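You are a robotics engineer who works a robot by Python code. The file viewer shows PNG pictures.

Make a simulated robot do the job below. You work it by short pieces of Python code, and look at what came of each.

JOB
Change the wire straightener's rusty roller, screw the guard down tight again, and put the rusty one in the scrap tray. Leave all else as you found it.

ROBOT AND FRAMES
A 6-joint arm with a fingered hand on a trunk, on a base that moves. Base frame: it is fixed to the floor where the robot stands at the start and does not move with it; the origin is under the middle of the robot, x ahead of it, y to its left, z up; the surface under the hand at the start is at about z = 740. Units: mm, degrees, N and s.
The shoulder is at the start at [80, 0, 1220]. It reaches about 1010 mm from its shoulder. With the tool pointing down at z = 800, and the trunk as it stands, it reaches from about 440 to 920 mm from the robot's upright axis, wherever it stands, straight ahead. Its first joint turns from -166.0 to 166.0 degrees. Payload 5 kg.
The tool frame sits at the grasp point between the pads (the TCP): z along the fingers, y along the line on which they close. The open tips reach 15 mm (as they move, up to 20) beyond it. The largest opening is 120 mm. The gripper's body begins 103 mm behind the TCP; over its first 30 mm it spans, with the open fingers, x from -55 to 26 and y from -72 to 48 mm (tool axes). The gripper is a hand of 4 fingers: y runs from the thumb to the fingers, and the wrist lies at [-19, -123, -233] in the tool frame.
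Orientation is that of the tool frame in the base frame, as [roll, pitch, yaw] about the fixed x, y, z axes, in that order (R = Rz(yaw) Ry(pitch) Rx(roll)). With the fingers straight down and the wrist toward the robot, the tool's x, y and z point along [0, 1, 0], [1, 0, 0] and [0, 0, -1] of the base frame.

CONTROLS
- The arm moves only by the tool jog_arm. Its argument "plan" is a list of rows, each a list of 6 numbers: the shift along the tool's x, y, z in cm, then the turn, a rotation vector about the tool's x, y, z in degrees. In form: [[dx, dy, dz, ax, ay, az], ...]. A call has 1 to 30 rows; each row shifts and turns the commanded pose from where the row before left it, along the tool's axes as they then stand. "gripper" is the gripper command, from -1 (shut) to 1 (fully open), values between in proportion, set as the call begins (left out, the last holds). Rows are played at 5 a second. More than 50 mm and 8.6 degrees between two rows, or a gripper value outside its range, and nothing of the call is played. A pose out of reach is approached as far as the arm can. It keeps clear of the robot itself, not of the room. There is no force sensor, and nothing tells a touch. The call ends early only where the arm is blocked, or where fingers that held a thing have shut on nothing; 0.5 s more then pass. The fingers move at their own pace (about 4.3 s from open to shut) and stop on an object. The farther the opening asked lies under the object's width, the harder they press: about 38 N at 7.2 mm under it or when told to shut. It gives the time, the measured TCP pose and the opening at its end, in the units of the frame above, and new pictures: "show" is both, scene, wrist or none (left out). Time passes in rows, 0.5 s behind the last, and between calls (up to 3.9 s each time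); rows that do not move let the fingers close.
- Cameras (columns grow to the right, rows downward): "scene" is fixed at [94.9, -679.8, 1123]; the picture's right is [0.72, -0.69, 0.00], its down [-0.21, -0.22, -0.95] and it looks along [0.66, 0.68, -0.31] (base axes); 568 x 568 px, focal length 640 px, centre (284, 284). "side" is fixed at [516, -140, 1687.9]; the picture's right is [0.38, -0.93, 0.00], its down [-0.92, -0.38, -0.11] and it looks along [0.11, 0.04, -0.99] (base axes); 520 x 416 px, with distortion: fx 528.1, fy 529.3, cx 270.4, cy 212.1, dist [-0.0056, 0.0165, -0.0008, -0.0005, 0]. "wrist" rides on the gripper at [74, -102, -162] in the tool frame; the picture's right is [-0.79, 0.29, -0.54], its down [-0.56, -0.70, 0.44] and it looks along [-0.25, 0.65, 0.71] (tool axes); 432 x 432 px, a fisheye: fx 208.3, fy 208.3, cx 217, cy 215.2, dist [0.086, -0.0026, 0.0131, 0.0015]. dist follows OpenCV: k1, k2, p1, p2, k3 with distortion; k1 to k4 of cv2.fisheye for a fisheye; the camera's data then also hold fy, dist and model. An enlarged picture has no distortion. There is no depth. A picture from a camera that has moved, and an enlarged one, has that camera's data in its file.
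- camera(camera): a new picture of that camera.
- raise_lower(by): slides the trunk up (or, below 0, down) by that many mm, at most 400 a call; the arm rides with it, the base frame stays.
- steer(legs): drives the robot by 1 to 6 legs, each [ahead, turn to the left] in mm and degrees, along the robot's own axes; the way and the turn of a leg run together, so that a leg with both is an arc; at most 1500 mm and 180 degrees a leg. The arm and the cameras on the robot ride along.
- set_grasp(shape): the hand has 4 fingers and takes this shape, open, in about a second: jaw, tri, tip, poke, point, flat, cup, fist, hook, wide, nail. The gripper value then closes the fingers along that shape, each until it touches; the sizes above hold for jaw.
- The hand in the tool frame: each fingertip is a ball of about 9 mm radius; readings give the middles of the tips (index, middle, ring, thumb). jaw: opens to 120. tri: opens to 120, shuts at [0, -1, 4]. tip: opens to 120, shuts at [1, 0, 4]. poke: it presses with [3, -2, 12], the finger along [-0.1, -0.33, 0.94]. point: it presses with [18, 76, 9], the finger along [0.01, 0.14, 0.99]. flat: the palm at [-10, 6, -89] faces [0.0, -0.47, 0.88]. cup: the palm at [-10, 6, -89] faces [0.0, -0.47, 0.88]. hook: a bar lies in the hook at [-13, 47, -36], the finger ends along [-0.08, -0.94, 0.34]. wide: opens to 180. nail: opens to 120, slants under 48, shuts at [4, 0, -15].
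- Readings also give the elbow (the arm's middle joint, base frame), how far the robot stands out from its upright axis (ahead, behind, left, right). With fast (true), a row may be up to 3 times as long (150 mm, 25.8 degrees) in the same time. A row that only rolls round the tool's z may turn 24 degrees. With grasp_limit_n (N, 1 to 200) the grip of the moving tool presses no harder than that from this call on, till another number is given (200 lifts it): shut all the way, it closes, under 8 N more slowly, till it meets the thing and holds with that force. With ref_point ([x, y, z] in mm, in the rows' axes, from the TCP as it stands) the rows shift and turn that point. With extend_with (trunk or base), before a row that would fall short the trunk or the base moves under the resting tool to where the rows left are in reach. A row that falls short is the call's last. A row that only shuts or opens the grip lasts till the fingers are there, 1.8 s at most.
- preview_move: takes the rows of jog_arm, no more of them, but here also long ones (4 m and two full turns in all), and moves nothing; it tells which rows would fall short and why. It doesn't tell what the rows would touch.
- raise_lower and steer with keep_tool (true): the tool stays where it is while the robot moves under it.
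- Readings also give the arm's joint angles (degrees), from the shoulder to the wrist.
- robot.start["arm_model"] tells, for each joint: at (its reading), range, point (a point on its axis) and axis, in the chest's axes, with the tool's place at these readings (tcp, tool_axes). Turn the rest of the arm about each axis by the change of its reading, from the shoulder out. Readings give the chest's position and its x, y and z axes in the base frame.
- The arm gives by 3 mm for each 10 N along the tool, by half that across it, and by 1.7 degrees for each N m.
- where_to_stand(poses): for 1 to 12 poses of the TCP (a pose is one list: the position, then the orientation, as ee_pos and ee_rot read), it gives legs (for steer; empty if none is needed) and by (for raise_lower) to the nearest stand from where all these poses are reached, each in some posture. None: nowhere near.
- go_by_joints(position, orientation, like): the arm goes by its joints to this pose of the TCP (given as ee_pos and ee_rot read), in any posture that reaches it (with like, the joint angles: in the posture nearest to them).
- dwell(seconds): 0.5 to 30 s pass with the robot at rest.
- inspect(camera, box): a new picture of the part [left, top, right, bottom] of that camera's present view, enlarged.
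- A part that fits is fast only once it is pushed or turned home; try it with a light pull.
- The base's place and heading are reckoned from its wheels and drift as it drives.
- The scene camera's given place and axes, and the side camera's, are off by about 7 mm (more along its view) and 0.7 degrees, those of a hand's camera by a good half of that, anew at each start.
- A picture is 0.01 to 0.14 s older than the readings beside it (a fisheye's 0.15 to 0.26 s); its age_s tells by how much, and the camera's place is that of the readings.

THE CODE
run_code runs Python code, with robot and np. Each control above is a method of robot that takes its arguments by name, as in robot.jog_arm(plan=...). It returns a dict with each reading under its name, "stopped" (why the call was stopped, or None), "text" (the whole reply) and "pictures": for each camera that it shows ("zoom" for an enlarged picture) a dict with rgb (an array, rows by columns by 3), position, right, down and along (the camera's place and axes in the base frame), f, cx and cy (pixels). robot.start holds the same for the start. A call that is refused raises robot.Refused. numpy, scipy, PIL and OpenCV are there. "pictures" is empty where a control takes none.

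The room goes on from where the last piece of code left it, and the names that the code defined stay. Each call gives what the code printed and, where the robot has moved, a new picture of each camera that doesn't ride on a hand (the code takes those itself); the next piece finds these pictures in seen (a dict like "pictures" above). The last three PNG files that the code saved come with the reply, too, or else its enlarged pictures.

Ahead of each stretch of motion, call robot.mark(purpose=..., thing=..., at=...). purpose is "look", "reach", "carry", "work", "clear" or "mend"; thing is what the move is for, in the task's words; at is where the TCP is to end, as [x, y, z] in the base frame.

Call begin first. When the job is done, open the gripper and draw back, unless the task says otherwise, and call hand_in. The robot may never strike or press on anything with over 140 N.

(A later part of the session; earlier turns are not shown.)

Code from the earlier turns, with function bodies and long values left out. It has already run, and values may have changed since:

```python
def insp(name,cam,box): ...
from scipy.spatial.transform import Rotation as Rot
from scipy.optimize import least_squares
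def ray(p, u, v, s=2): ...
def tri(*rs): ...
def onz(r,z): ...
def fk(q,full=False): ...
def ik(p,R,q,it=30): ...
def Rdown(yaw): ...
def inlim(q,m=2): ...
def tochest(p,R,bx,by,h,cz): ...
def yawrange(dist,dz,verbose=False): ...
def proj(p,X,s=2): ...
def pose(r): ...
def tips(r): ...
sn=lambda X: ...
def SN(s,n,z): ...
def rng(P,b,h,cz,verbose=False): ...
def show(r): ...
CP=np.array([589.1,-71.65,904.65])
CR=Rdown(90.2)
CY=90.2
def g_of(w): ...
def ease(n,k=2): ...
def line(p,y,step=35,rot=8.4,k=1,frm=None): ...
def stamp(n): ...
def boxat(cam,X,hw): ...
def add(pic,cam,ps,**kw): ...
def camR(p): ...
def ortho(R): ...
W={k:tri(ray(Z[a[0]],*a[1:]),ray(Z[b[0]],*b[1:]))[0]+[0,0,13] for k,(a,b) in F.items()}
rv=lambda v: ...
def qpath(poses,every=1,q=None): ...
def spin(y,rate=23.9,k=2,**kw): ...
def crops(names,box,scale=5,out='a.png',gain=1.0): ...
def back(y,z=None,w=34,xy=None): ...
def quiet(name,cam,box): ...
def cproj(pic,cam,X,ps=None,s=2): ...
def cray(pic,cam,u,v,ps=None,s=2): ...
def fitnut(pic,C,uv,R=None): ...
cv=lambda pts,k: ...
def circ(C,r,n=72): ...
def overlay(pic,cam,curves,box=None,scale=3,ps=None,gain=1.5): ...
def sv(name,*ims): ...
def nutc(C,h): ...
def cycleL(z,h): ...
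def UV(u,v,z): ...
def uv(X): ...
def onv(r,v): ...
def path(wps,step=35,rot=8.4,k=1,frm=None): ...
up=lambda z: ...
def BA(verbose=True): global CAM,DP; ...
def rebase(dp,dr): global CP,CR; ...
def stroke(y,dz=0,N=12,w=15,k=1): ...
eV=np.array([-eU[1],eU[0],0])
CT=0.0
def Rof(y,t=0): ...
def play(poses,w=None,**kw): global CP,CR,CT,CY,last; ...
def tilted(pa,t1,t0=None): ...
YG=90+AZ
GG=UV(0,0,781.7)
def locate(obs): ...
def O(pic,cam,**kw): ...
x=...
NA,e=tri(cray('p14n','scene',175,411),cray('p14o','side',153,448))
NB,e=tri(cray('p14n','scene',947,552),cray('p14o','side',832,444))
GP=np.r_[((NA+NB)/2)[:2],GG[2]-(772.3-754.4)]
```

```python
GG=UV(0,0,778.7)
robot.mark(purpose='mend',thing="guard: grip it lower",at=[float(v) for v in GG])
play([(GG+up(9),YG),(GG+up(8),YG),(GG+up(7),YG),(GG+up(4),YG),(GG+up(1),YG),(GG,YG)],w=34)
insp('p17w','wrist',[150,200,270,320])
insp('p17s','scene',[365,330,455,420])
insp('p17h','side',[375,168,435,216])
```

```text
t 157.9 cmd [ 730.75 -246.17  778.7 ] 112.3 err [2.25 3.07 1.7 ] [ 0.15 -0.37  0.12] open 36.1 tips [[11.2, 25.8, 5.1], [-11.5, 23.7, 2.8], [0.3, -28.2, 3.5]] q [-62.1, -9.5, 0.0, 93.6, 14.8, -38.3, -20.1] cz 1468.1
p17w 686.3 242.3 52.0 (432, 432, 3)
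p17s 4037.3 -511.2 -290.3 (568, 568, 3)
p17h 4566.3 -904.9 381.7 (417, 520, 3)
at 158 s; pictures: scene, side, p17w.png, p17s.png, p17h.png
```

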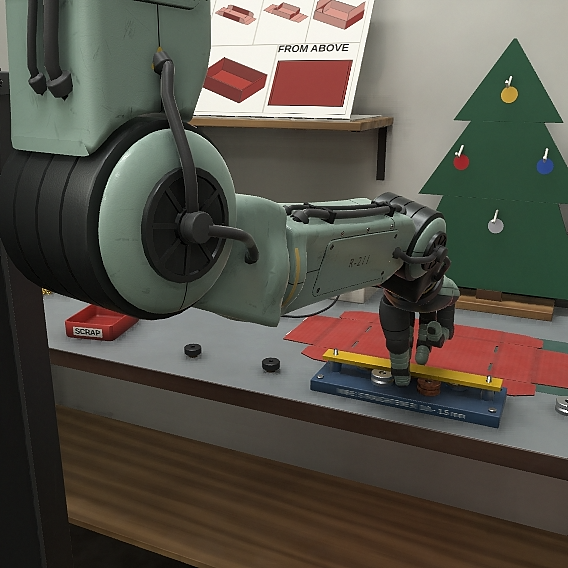

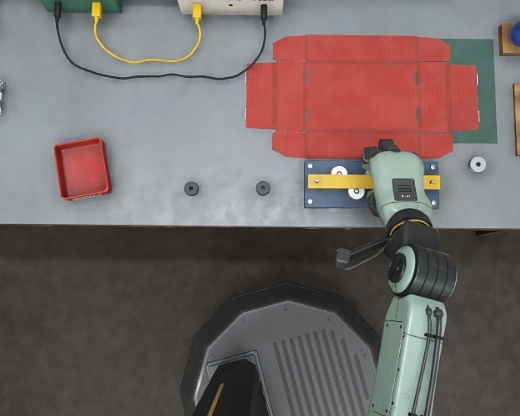

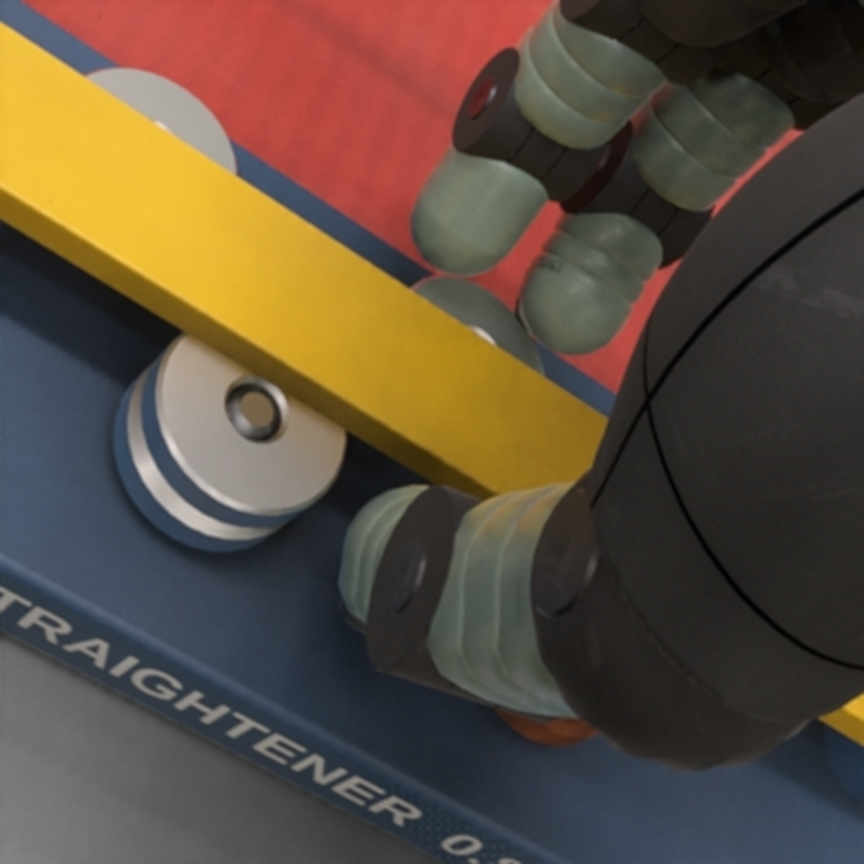

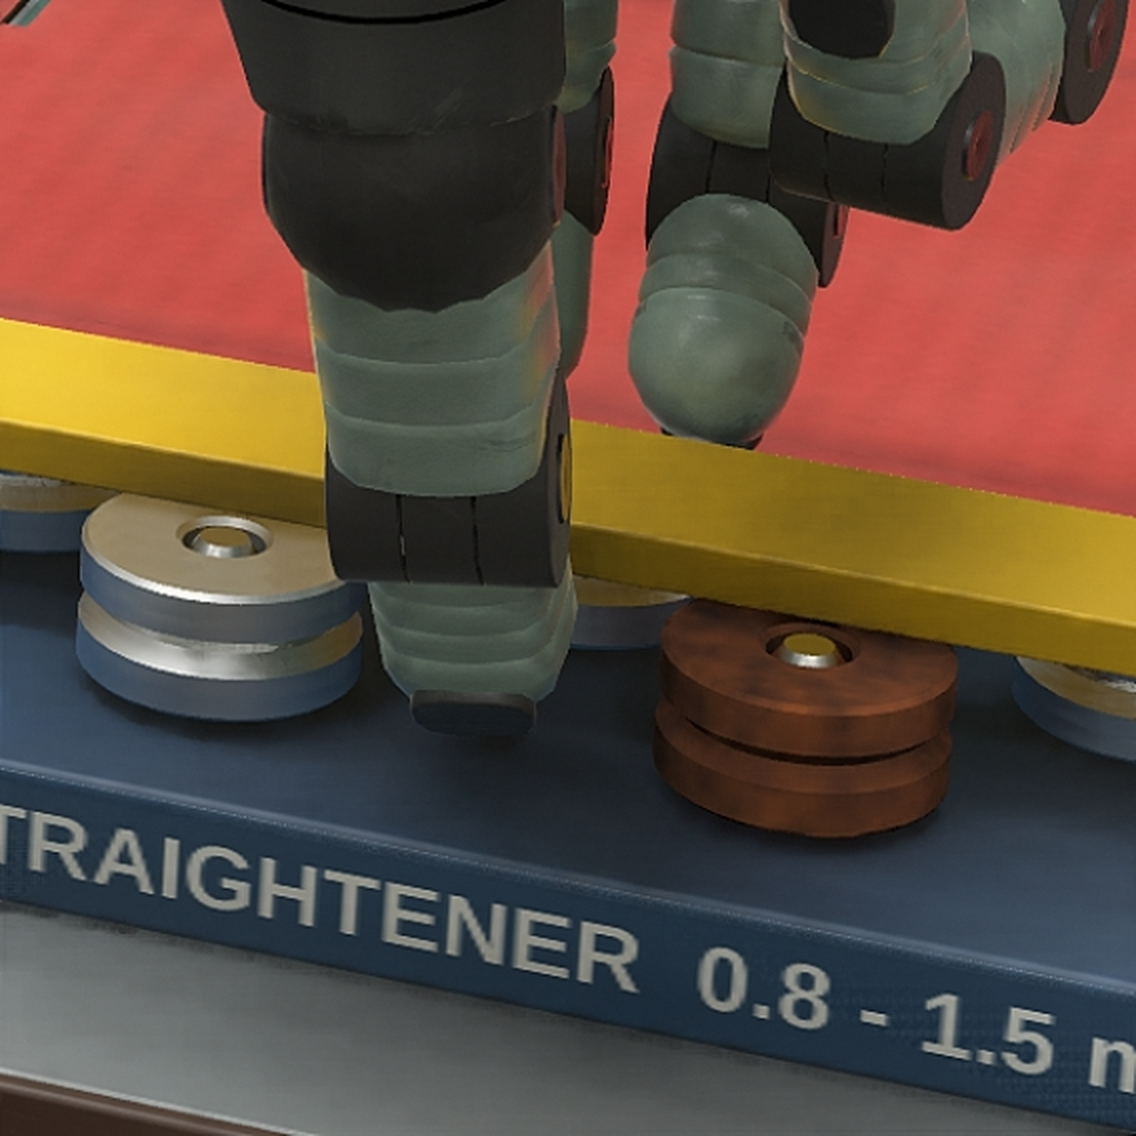

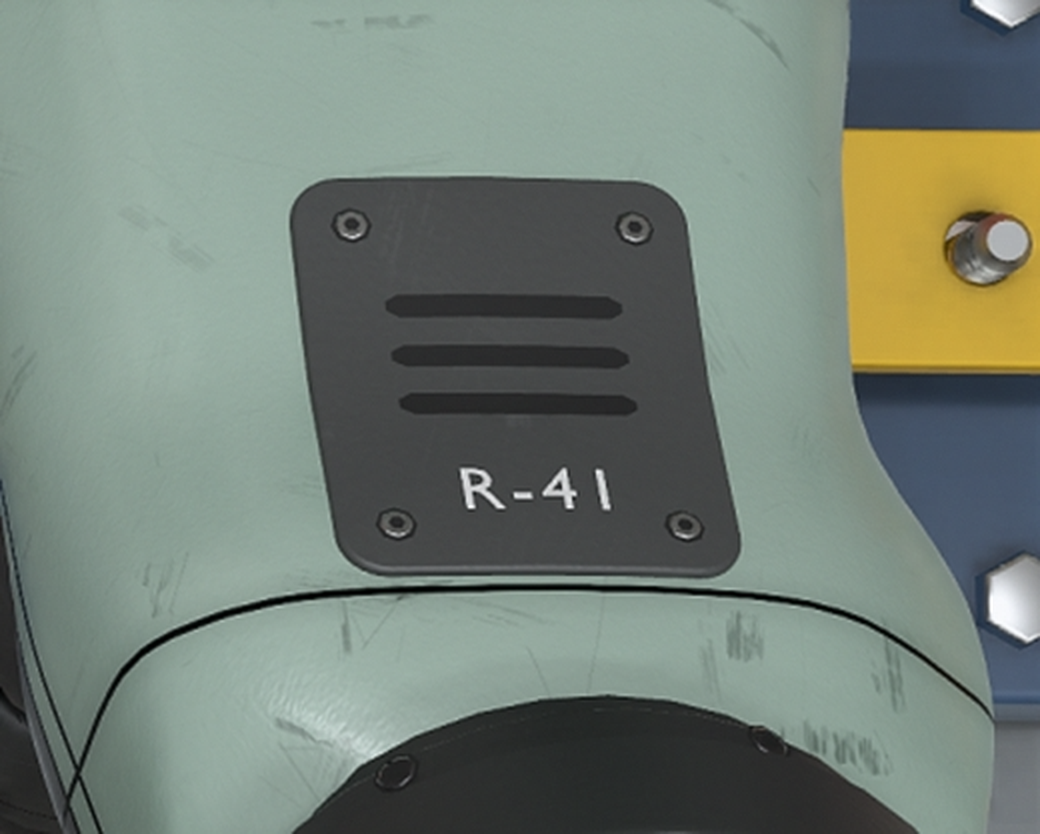

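```python
x,ps=locate(O('p17h','side',HA=(351,224),HB=(635,227),HC=(396,523),HD=(686,525))+O('p17w','wrist',roll=(258,409)))
X,e=tri(cray('p17s','scene',715,358),cray('p17w','wrist',575,303,ps));print(uv(X),e,ps[1].T@(X-ps[0]))
for i in (0,1,3): print(uv(ps[0]+ps[1]@last['fingertips'][i]))
print('TCP',uv(ps[0]))
insp('p17t','scene',[400,335,445,380])
insp('p17u','wrist',[205,210,255,260])
```

```text
HA 0.11   HB 0.04   HC 0.08   HD 0.05   roll 0.18
offset [ 2.23  2.51  2.57  0.11 -0.44  0.08] reading [ 2.25  3.07  1.7   0.15 -0.37  0.12]
[ 10.1   27.95 781.48] [np.float64(0.13529023437040139), np.float64(0.13529023437057214)] [-11.61  24.54   4.32]
[-12.72  29.3  780.92]
[  9.99  26.85 782.82]
[ -1.73 -24.08 772.71]
TCP [ -1.48   3.02 781.27]
p17t 8074.5 -1464.2 -643.7 (568, 568, 3)
p17u 1611.6 112.7 59.2 (432, 432, 3)
at 158 s; pictures: p17t.png, p17u.png
```

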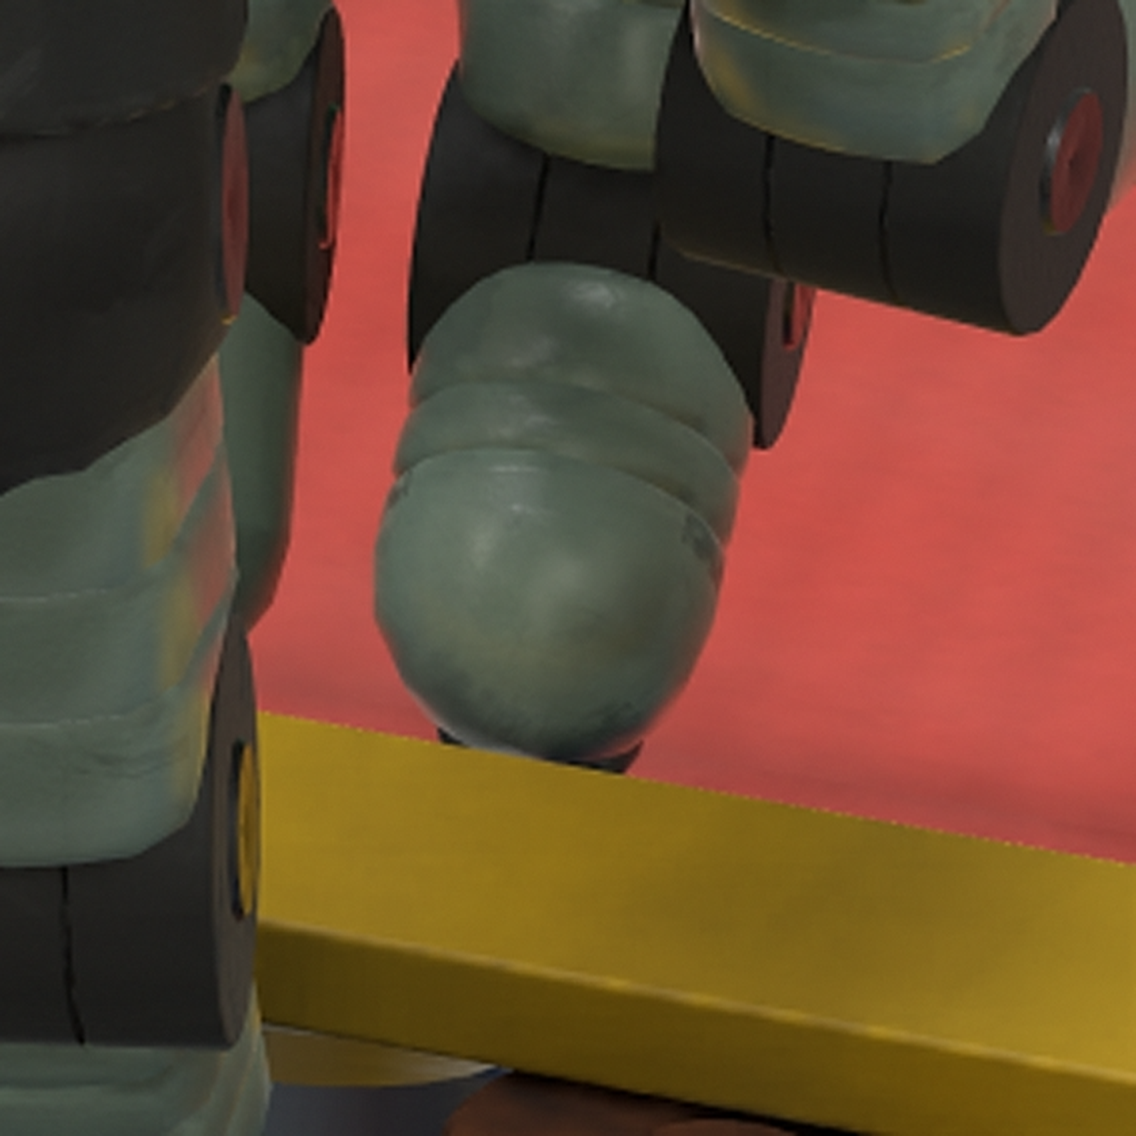

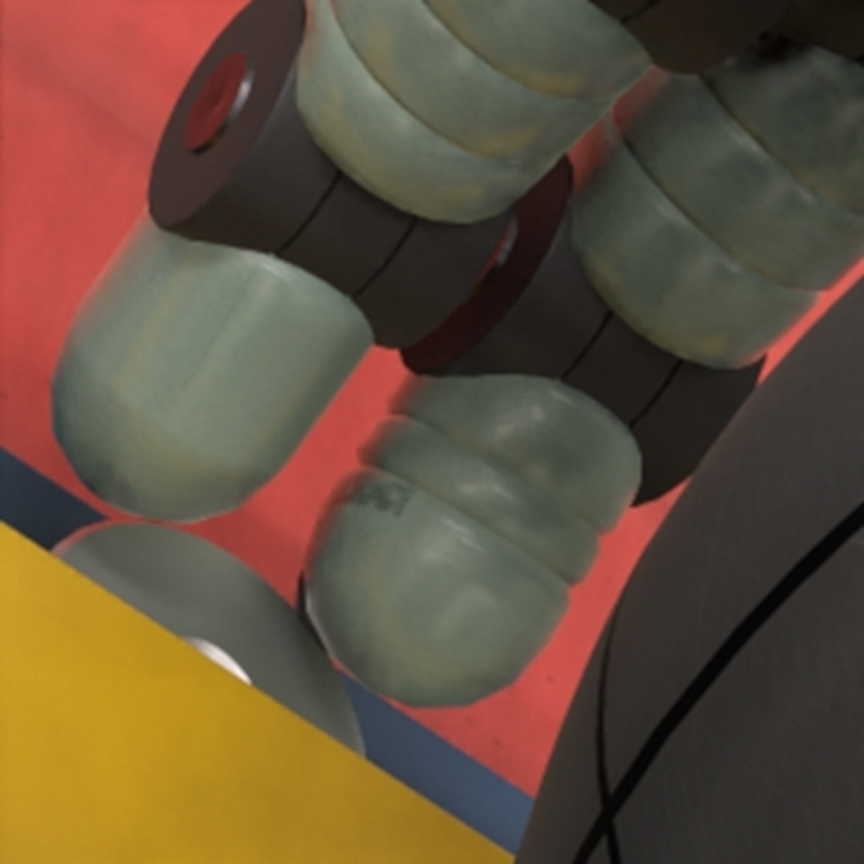

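```python
GE=UV(95,0.4,778.5)
robot.mark(purpose='reach',thing="guard's right end",at=[float(v) for v in GE])
pa=[(GG+up(6),YG)]
pa+=path([(UV(12,0,797),YG),(UV(80,0,799),YG),(GE+up(14),YG)],step=25,frm=pa[-1])
play(tilted(pa,-2))
insp('p18w','wrist',[150,195,280,325])
insp('p18h','side',boxat('side',CP+CR@[-15,-15,-150],30))
insp('p18s','scene',[440,330,540,430])
```

```text
t 159.8 cmd [ 767.14 -333.93  792.5 ] 112.3 err [0.66 2.23 0.4 ] [0.02 0.22 0.32] open 35.8 tips [[11.2, 25.8, 5.1], [-10.8, 26.4, 3.9], [0.3, -28.2, 3.5]] q [-48.4, -1.8, 0.0, 91.7, 19.6, -55.8, -32.3] cz 1468.0
p18w 627.1 222.8 64.3 (432, 432, 3)
p18h 4566.3 -1484.9 528.2 (417, 520, 3)
p18s 3633.5 -886.1 -261.3 (568, 568, 3)
at 160 s; pictures: scene, side, p18w.png, p18h.png, p18s.png
```

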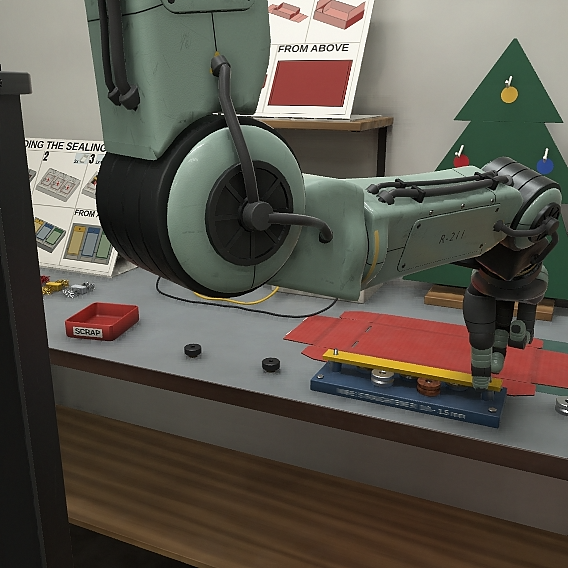

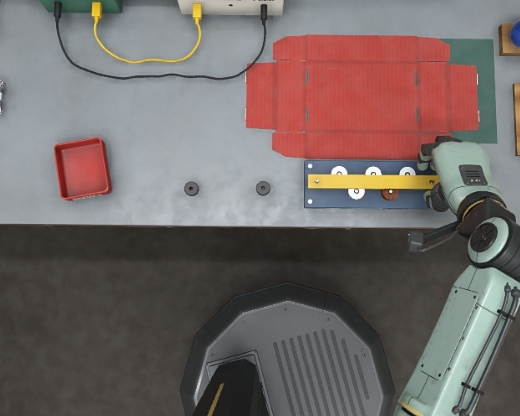

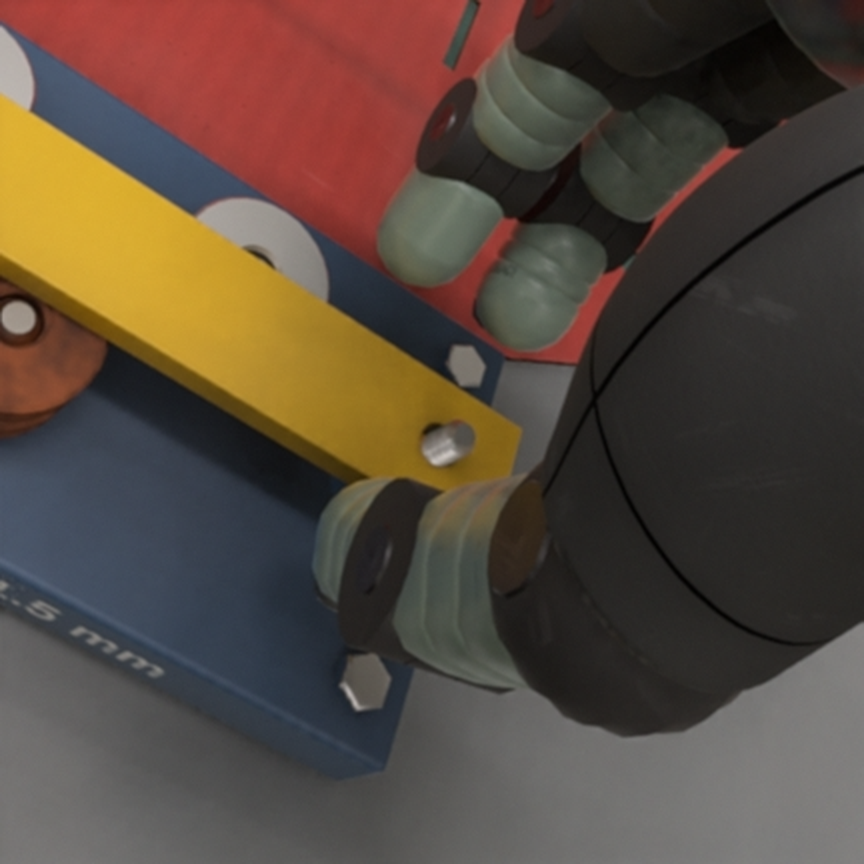

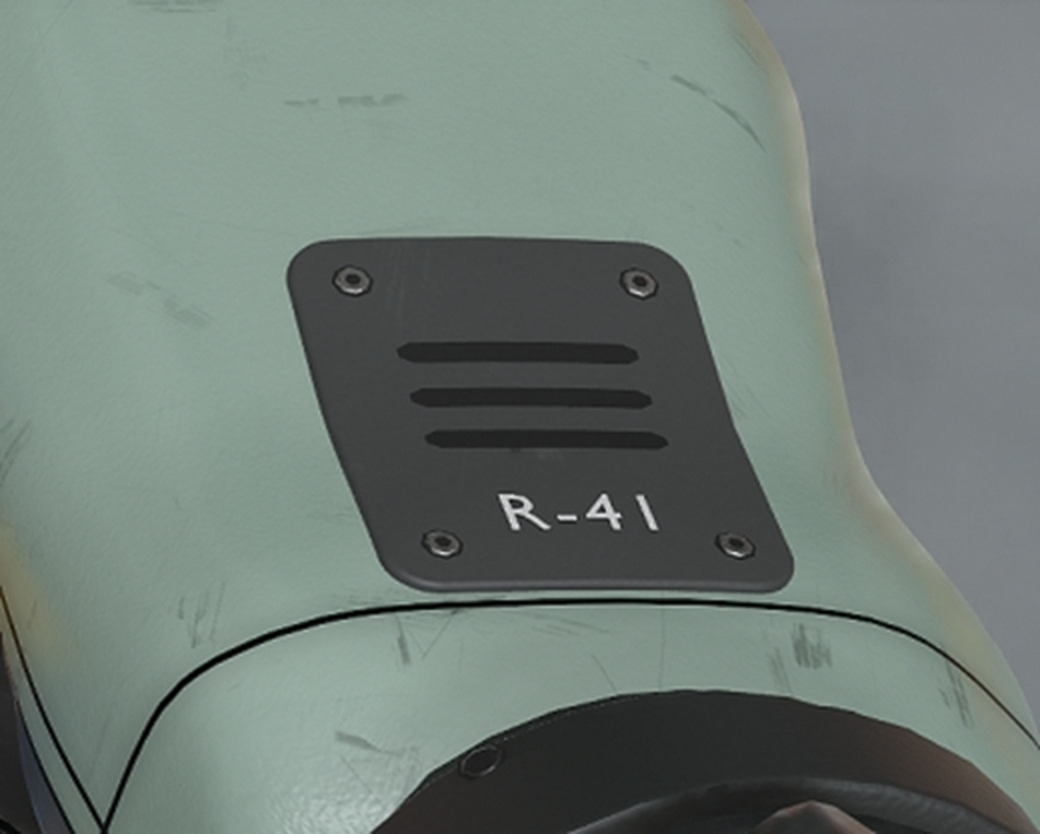

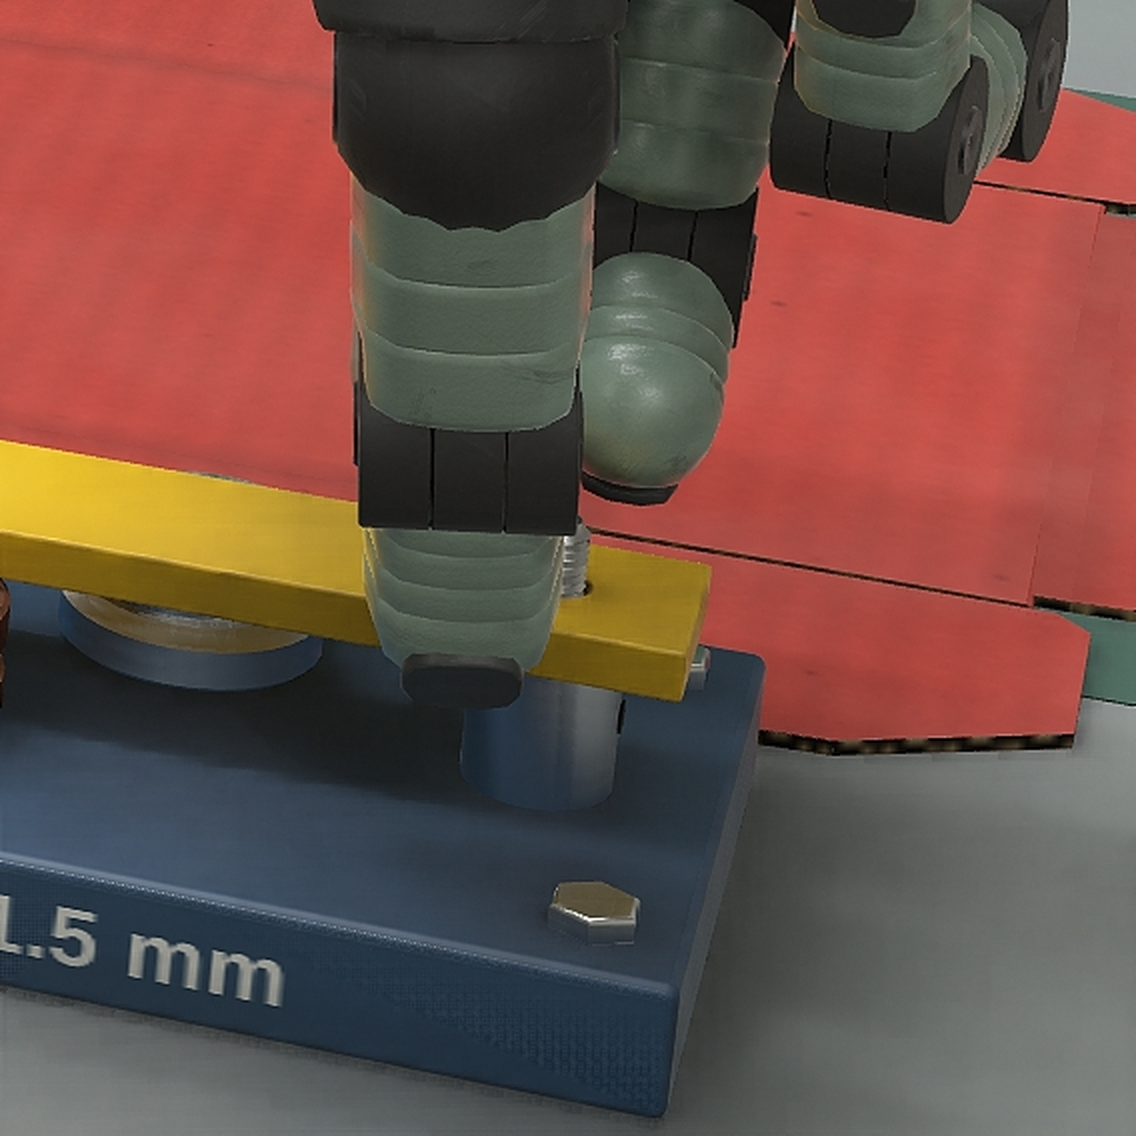

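```python
x,ps=locate(O('p18h','side',HA=(352,279),HB=(639,282),HC=(443,542),HD=(737,544))+O('p18w','wrist',rust=(19,316),boltBR=(467,366),boltFR=(366,681)))
rebase(x[:3],0.6*x[3:])
play([(GE+up(9),YG),(GE+up(3),YG),(GE,YG)])
play([(GE,YG),(GE,YG)],w=14,grasp_limit_n=22)
PIV=UV(-100,0.3,775.3);RG=Rof(YG,-2)
def gpose(th,ph,d=(0,0,0)):
    Rm=rv([0,0,ph])@rv(-eV*th)
    return (PIV+Rm@(GE-PIV)+up(8*np.sin(np.radians(max(th,0))))+np.array(d),YG+ph,-2,Rm@RG)
print(uv(gpose(7.3,0)[0]),uv(gpose(7.3,14)[0]),uv(gpose(-.45,14)[0]))
quiet('p19w','wrist',[150,195,280,325])
robot.mark(purpose='work',thing="guard: lift its right end off the stud and swing it aside",at=[float(v) for v in gpose(-.45,14)[0]])
play([gpose(t,0) for t in (0.4,1.2,2.2,3.3,4.6,6.2,7.3)])
insp('p20w','wrist',[150,195,280,325])
insp('p20s','scene',[310,280,530,450])
crops(['p19w','p20w'],(0,0,330,400),2)
```

```text
HA 0.21   HB 0.15   HC 0.07   HD 0.16   rust 0.22   boltBR 0.12   boltFR 0.51
offset [ 0.69  3.47  0.51  0.5  -0.05  0.15] reading [0.66 2.23 0.4  0.02 0.22 0.32]
t 160.6 cmd [ 767.14 -333.93  778.5 ] 112.3 err [ 0.06 -0.57 -2.7 ] [-0.08  0.18  0.32] open 35.8 tips [[11.2, 25.8, 5.1], [-10.8, 26.4, 3.9], [0.3, -28.2, 3.5]] q [-47.9, -1.5, 0.0, 88.7, 20.6, -53.4, -34.0] cz 1469.0
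t 162.1 cmd [ 767.14 -333.93  778.5 ] 112.3 err [-0.04 -0.57 -2.5 ] [-0.08  0.18  0.32] open 20.4 tips [[11.2, 18.2, 4.5], [-11.5, 18.0, 4.4], [0.5, -19.0, 2.8]] q [-47.9, -1.5, 0.0, 88.7, 20.6, -53.4, -34.1] cz 1469.0
[ 93.01   0.4  804.27] [ 87.26  47.09 804.27] [ 89.2   47.58 776.97]
t 164.0 cmd [ 766.38 -332.09  804.27] 112.3 err [ 0.12 -0.91 -1.67] [-0.24  0.33  0.17] open 19.8 tips [[11.0, 17.5, 4.9], [-11.5, 18.0, 4.4], [0.5, -19.0, 2.8]] q [-52.7, -3.8, 0.0, 95.6, 10.0, -53.7, -27.6] cz 1469.0
p20w 627.1 222.8 64.3 (432, 432, 3)
p20s 1651.6 -67.1 74.9 (568, 568, 3)
at 164 s; pictures: scene, side, p20w.png, p20s.png, a.png
```

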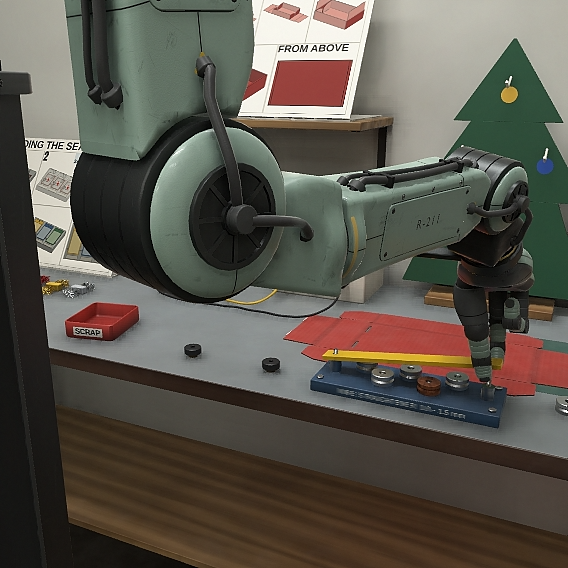

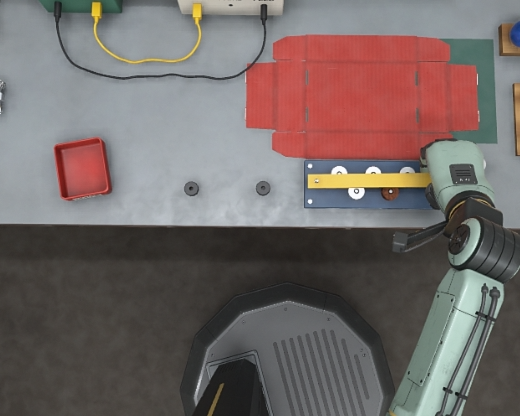

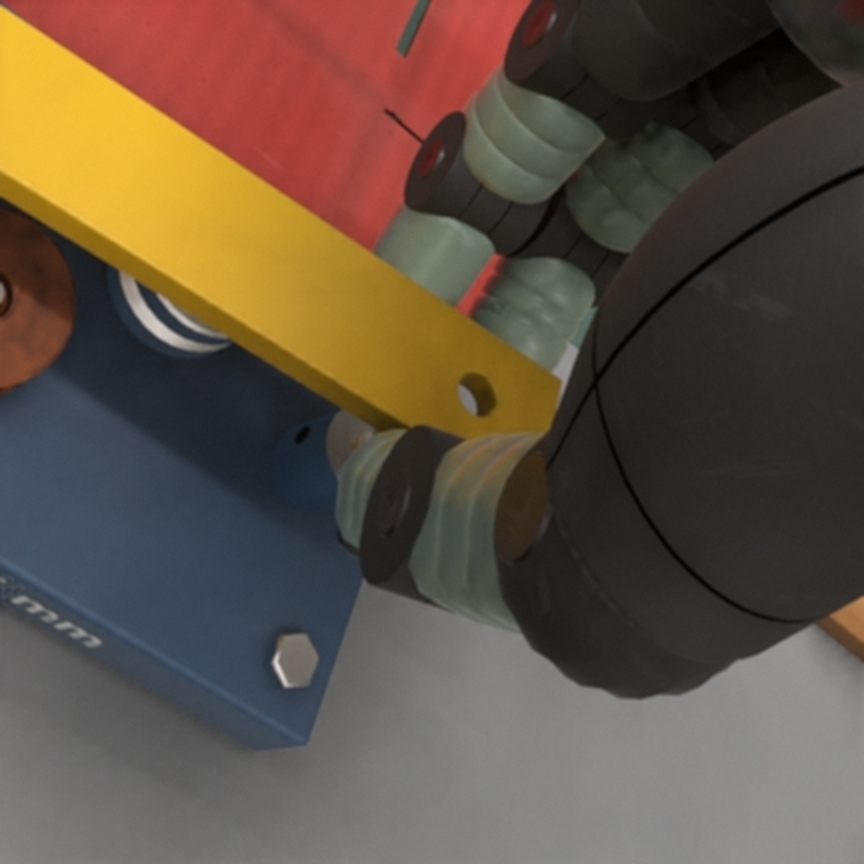

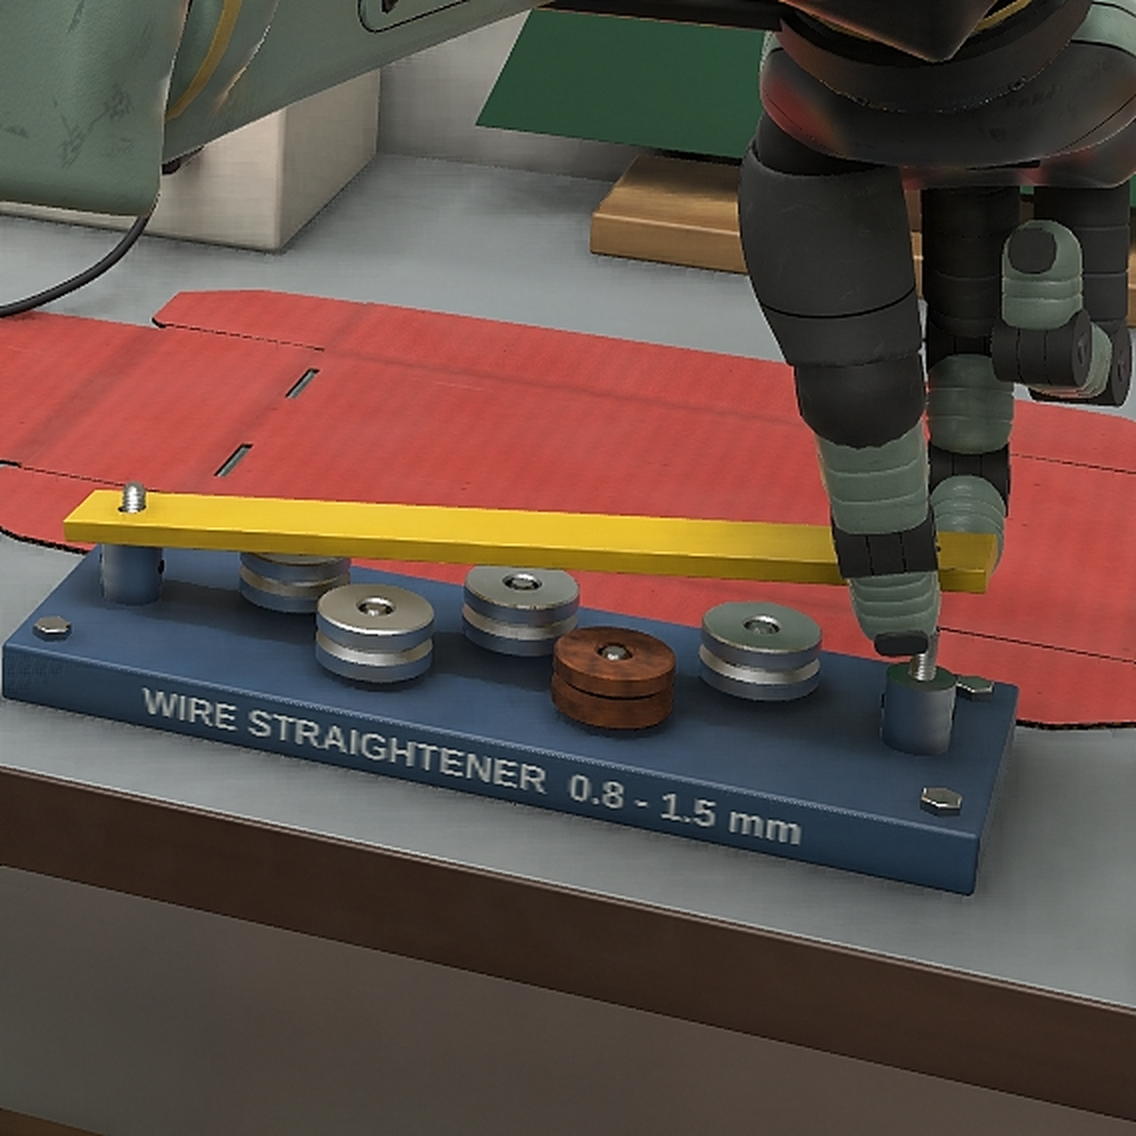

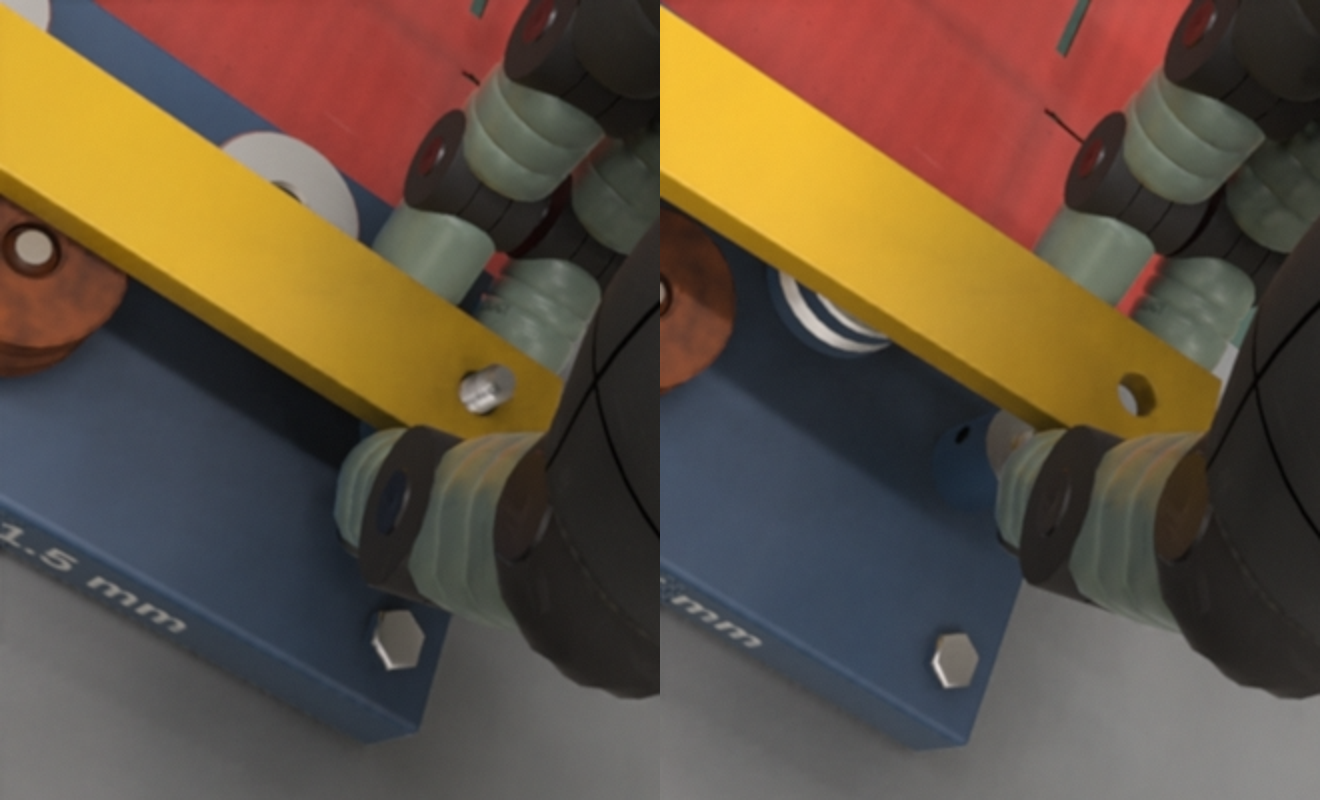

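```python
play([gpose(*a) for a in ((7.7,1),(7.9,3.5),(7.9,7),(7.7,10.5),(7.0,13),(5.2,14),(3.0,14),(1.2,14),(0.1,14),(-0.45,14))])
insp('p21s','scene',[310,280,540,450])
insp('p21o','side',[295,125,455,225])
insp('p21w','wrist',[150,195,280,325])
```

```text
t 166.4 cmd [ 808.59 -310.68  776.97] 126.3 err [-0.89 -2.62 -1.47] [-0.34  0.37  0.33] open 19.8 tips [[11.0, 17.5, 4.9], [-11.5, 18.0, 4.4], [0.5, -19.0, 2.8]] q [-48.1, 7.7, 0.0, 77.7, 28.7, -57.8, -49.9] cz 1469.0
p21s 1579.8 -64.2 84.0 (568, 568, 3)
p21o 1714.5 -79.9 328.6 (417, 520, 3)
p21w 627.1 222.8 64.3 (432, 432, 3)
at 166 s; pictures: scene, side, p21s.png, p21o.png, p21w.png
```

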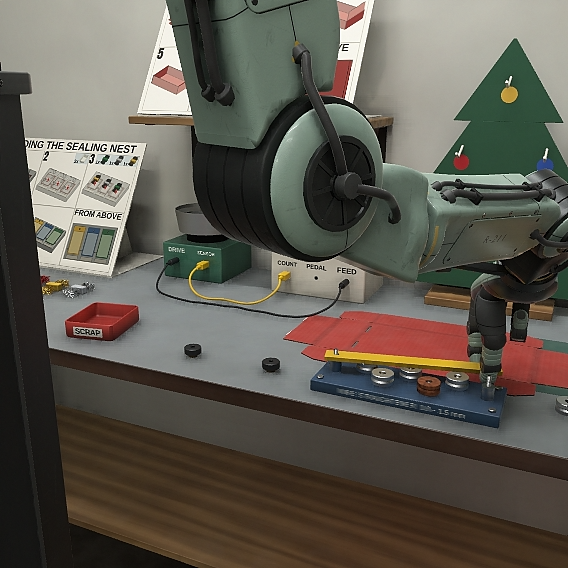

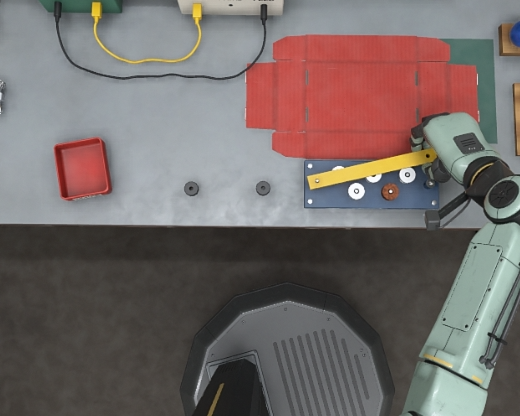

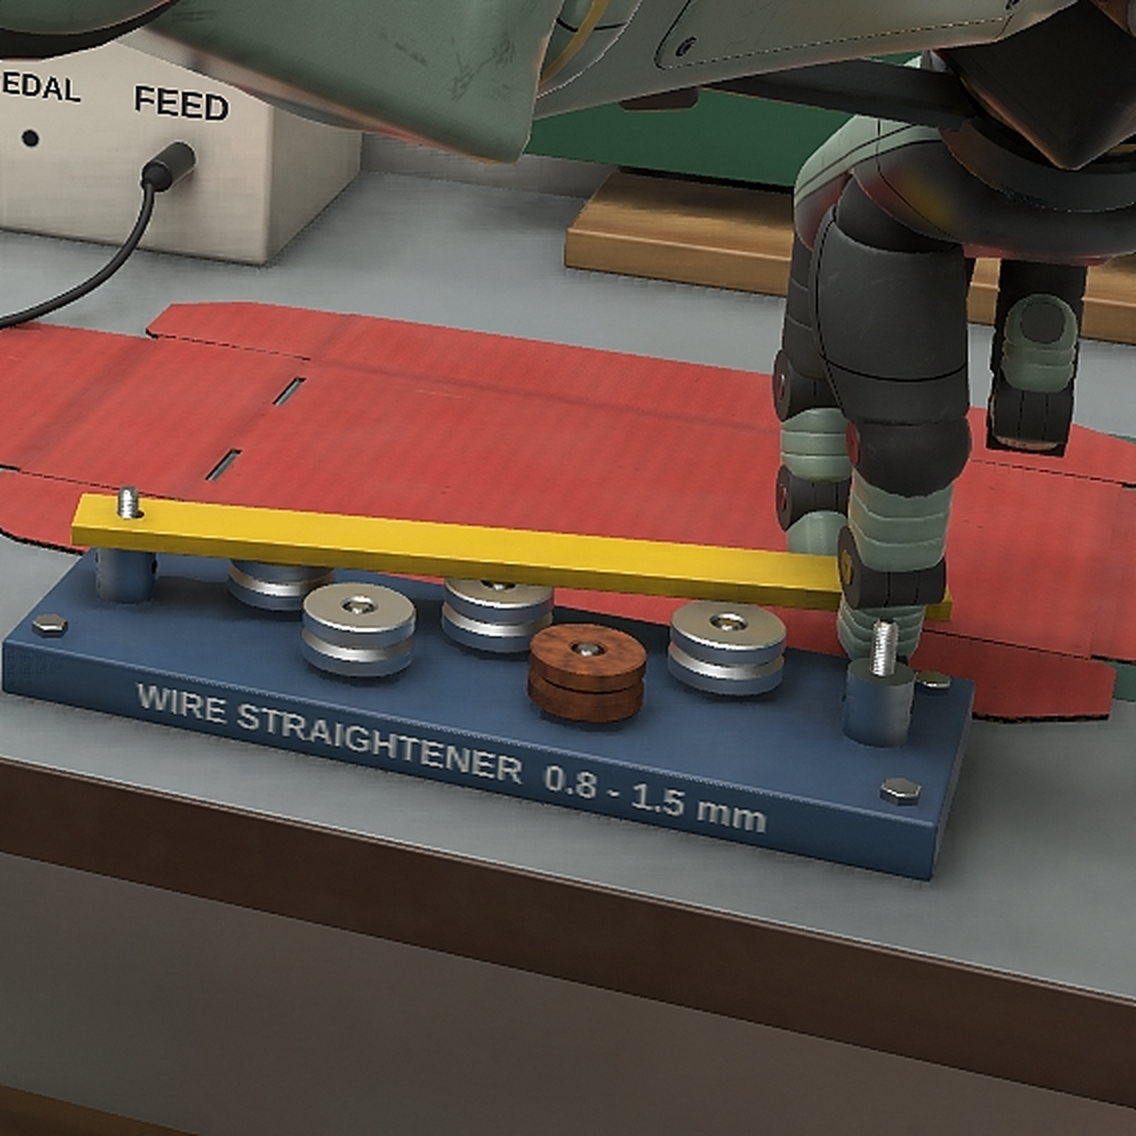

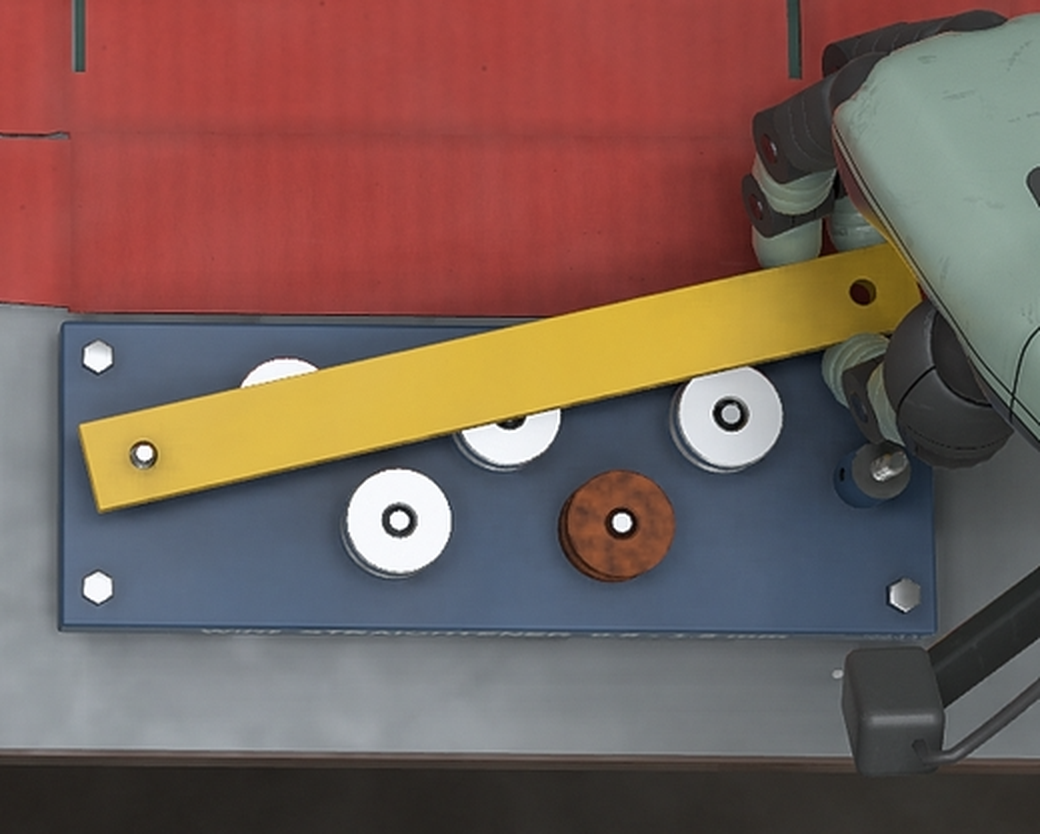

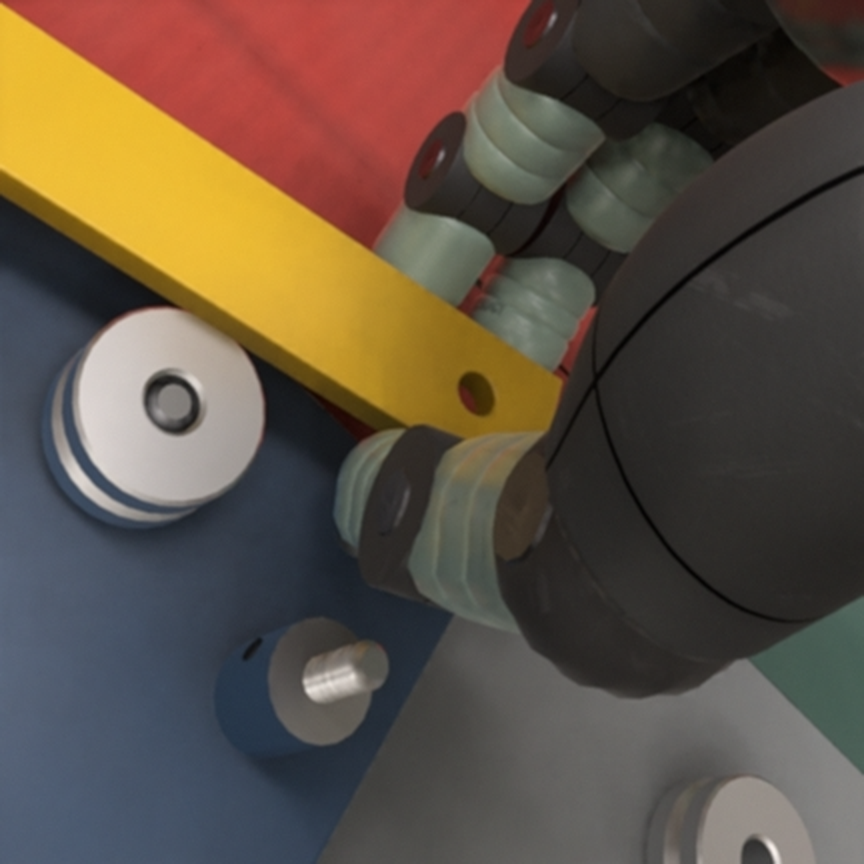

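```python
rebase([-0.4,-1.2,-1.8],[-0.1,0.15,0.15])
robot.mark(purpose='clear',thing="guard",at=[float(v) for v in CP+up(28)])
P0=CP.copy();R0_=CR.copy()
play([(P0,CY,CT,R0_),(P0+up(3),CY,CT),(P0+up(13),CY,CT),(P0+up(28),CY,CT)],w=32)
RU=W['rust'].copy();YR=YG-101
GR=np.r_[RU[:2],770.8];off=-1.5*Rof(YR,-2)[:,0]
robot.mark(purpose='reach',thing="rusty roller",at=[float(v) for v in GR])
play(path([(UV(70,25,812),85),(UV(35,-12,808),28),(GR+off+up(22),YR)],step=25),w=36)
insp('p22s','scene',[365,320,485,440])
insp('p22h','side',boxat('side',CP+CR@[-15,-15,-150],30))
insp('p22w','wrist',[140,190,270,320])
```

```text
t 168.5 cmd [ 808.19 -311.88  803.17] 126.3 err [ 0.51 -1.42 -0.27] [-0.48  0.15 -0.38] open 32.8 tips [[10.7, 24.8, 4.9], [-11.4, 24.5, 4.6], [0.6, -25.8, 2.9]] q [-48.4, 6.5, 0.0, 83.9, 26.7, -61.5, -46.6] cz 1469.0
t 172.0 cmd [ 726.92 -279.98  792.8 ] 11.3 err [ 1.18 -0.32  1.6 ] [-0.22  0.06  0.02] open 36.6 tips [[10.7, 27.0, 4.4], [-11.0, 26.3, 5.5], [-0.3, -28.3, 3.1]] q [-81.4, 10.6, 0.0, 76.8, -37.5, -99.4, 105.7] cz 1469.0
p22s 3027.9 -383.4 -170.4 (568, 568, 3)
p22h 4566.3 -861.5 485.2 (417, 520, 3)
p22w 630.2 257.8 79.7 (432, 432, 3)
at 172 s; pictures: scene, side, p22s.png, p22h.png, p22w.png
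```

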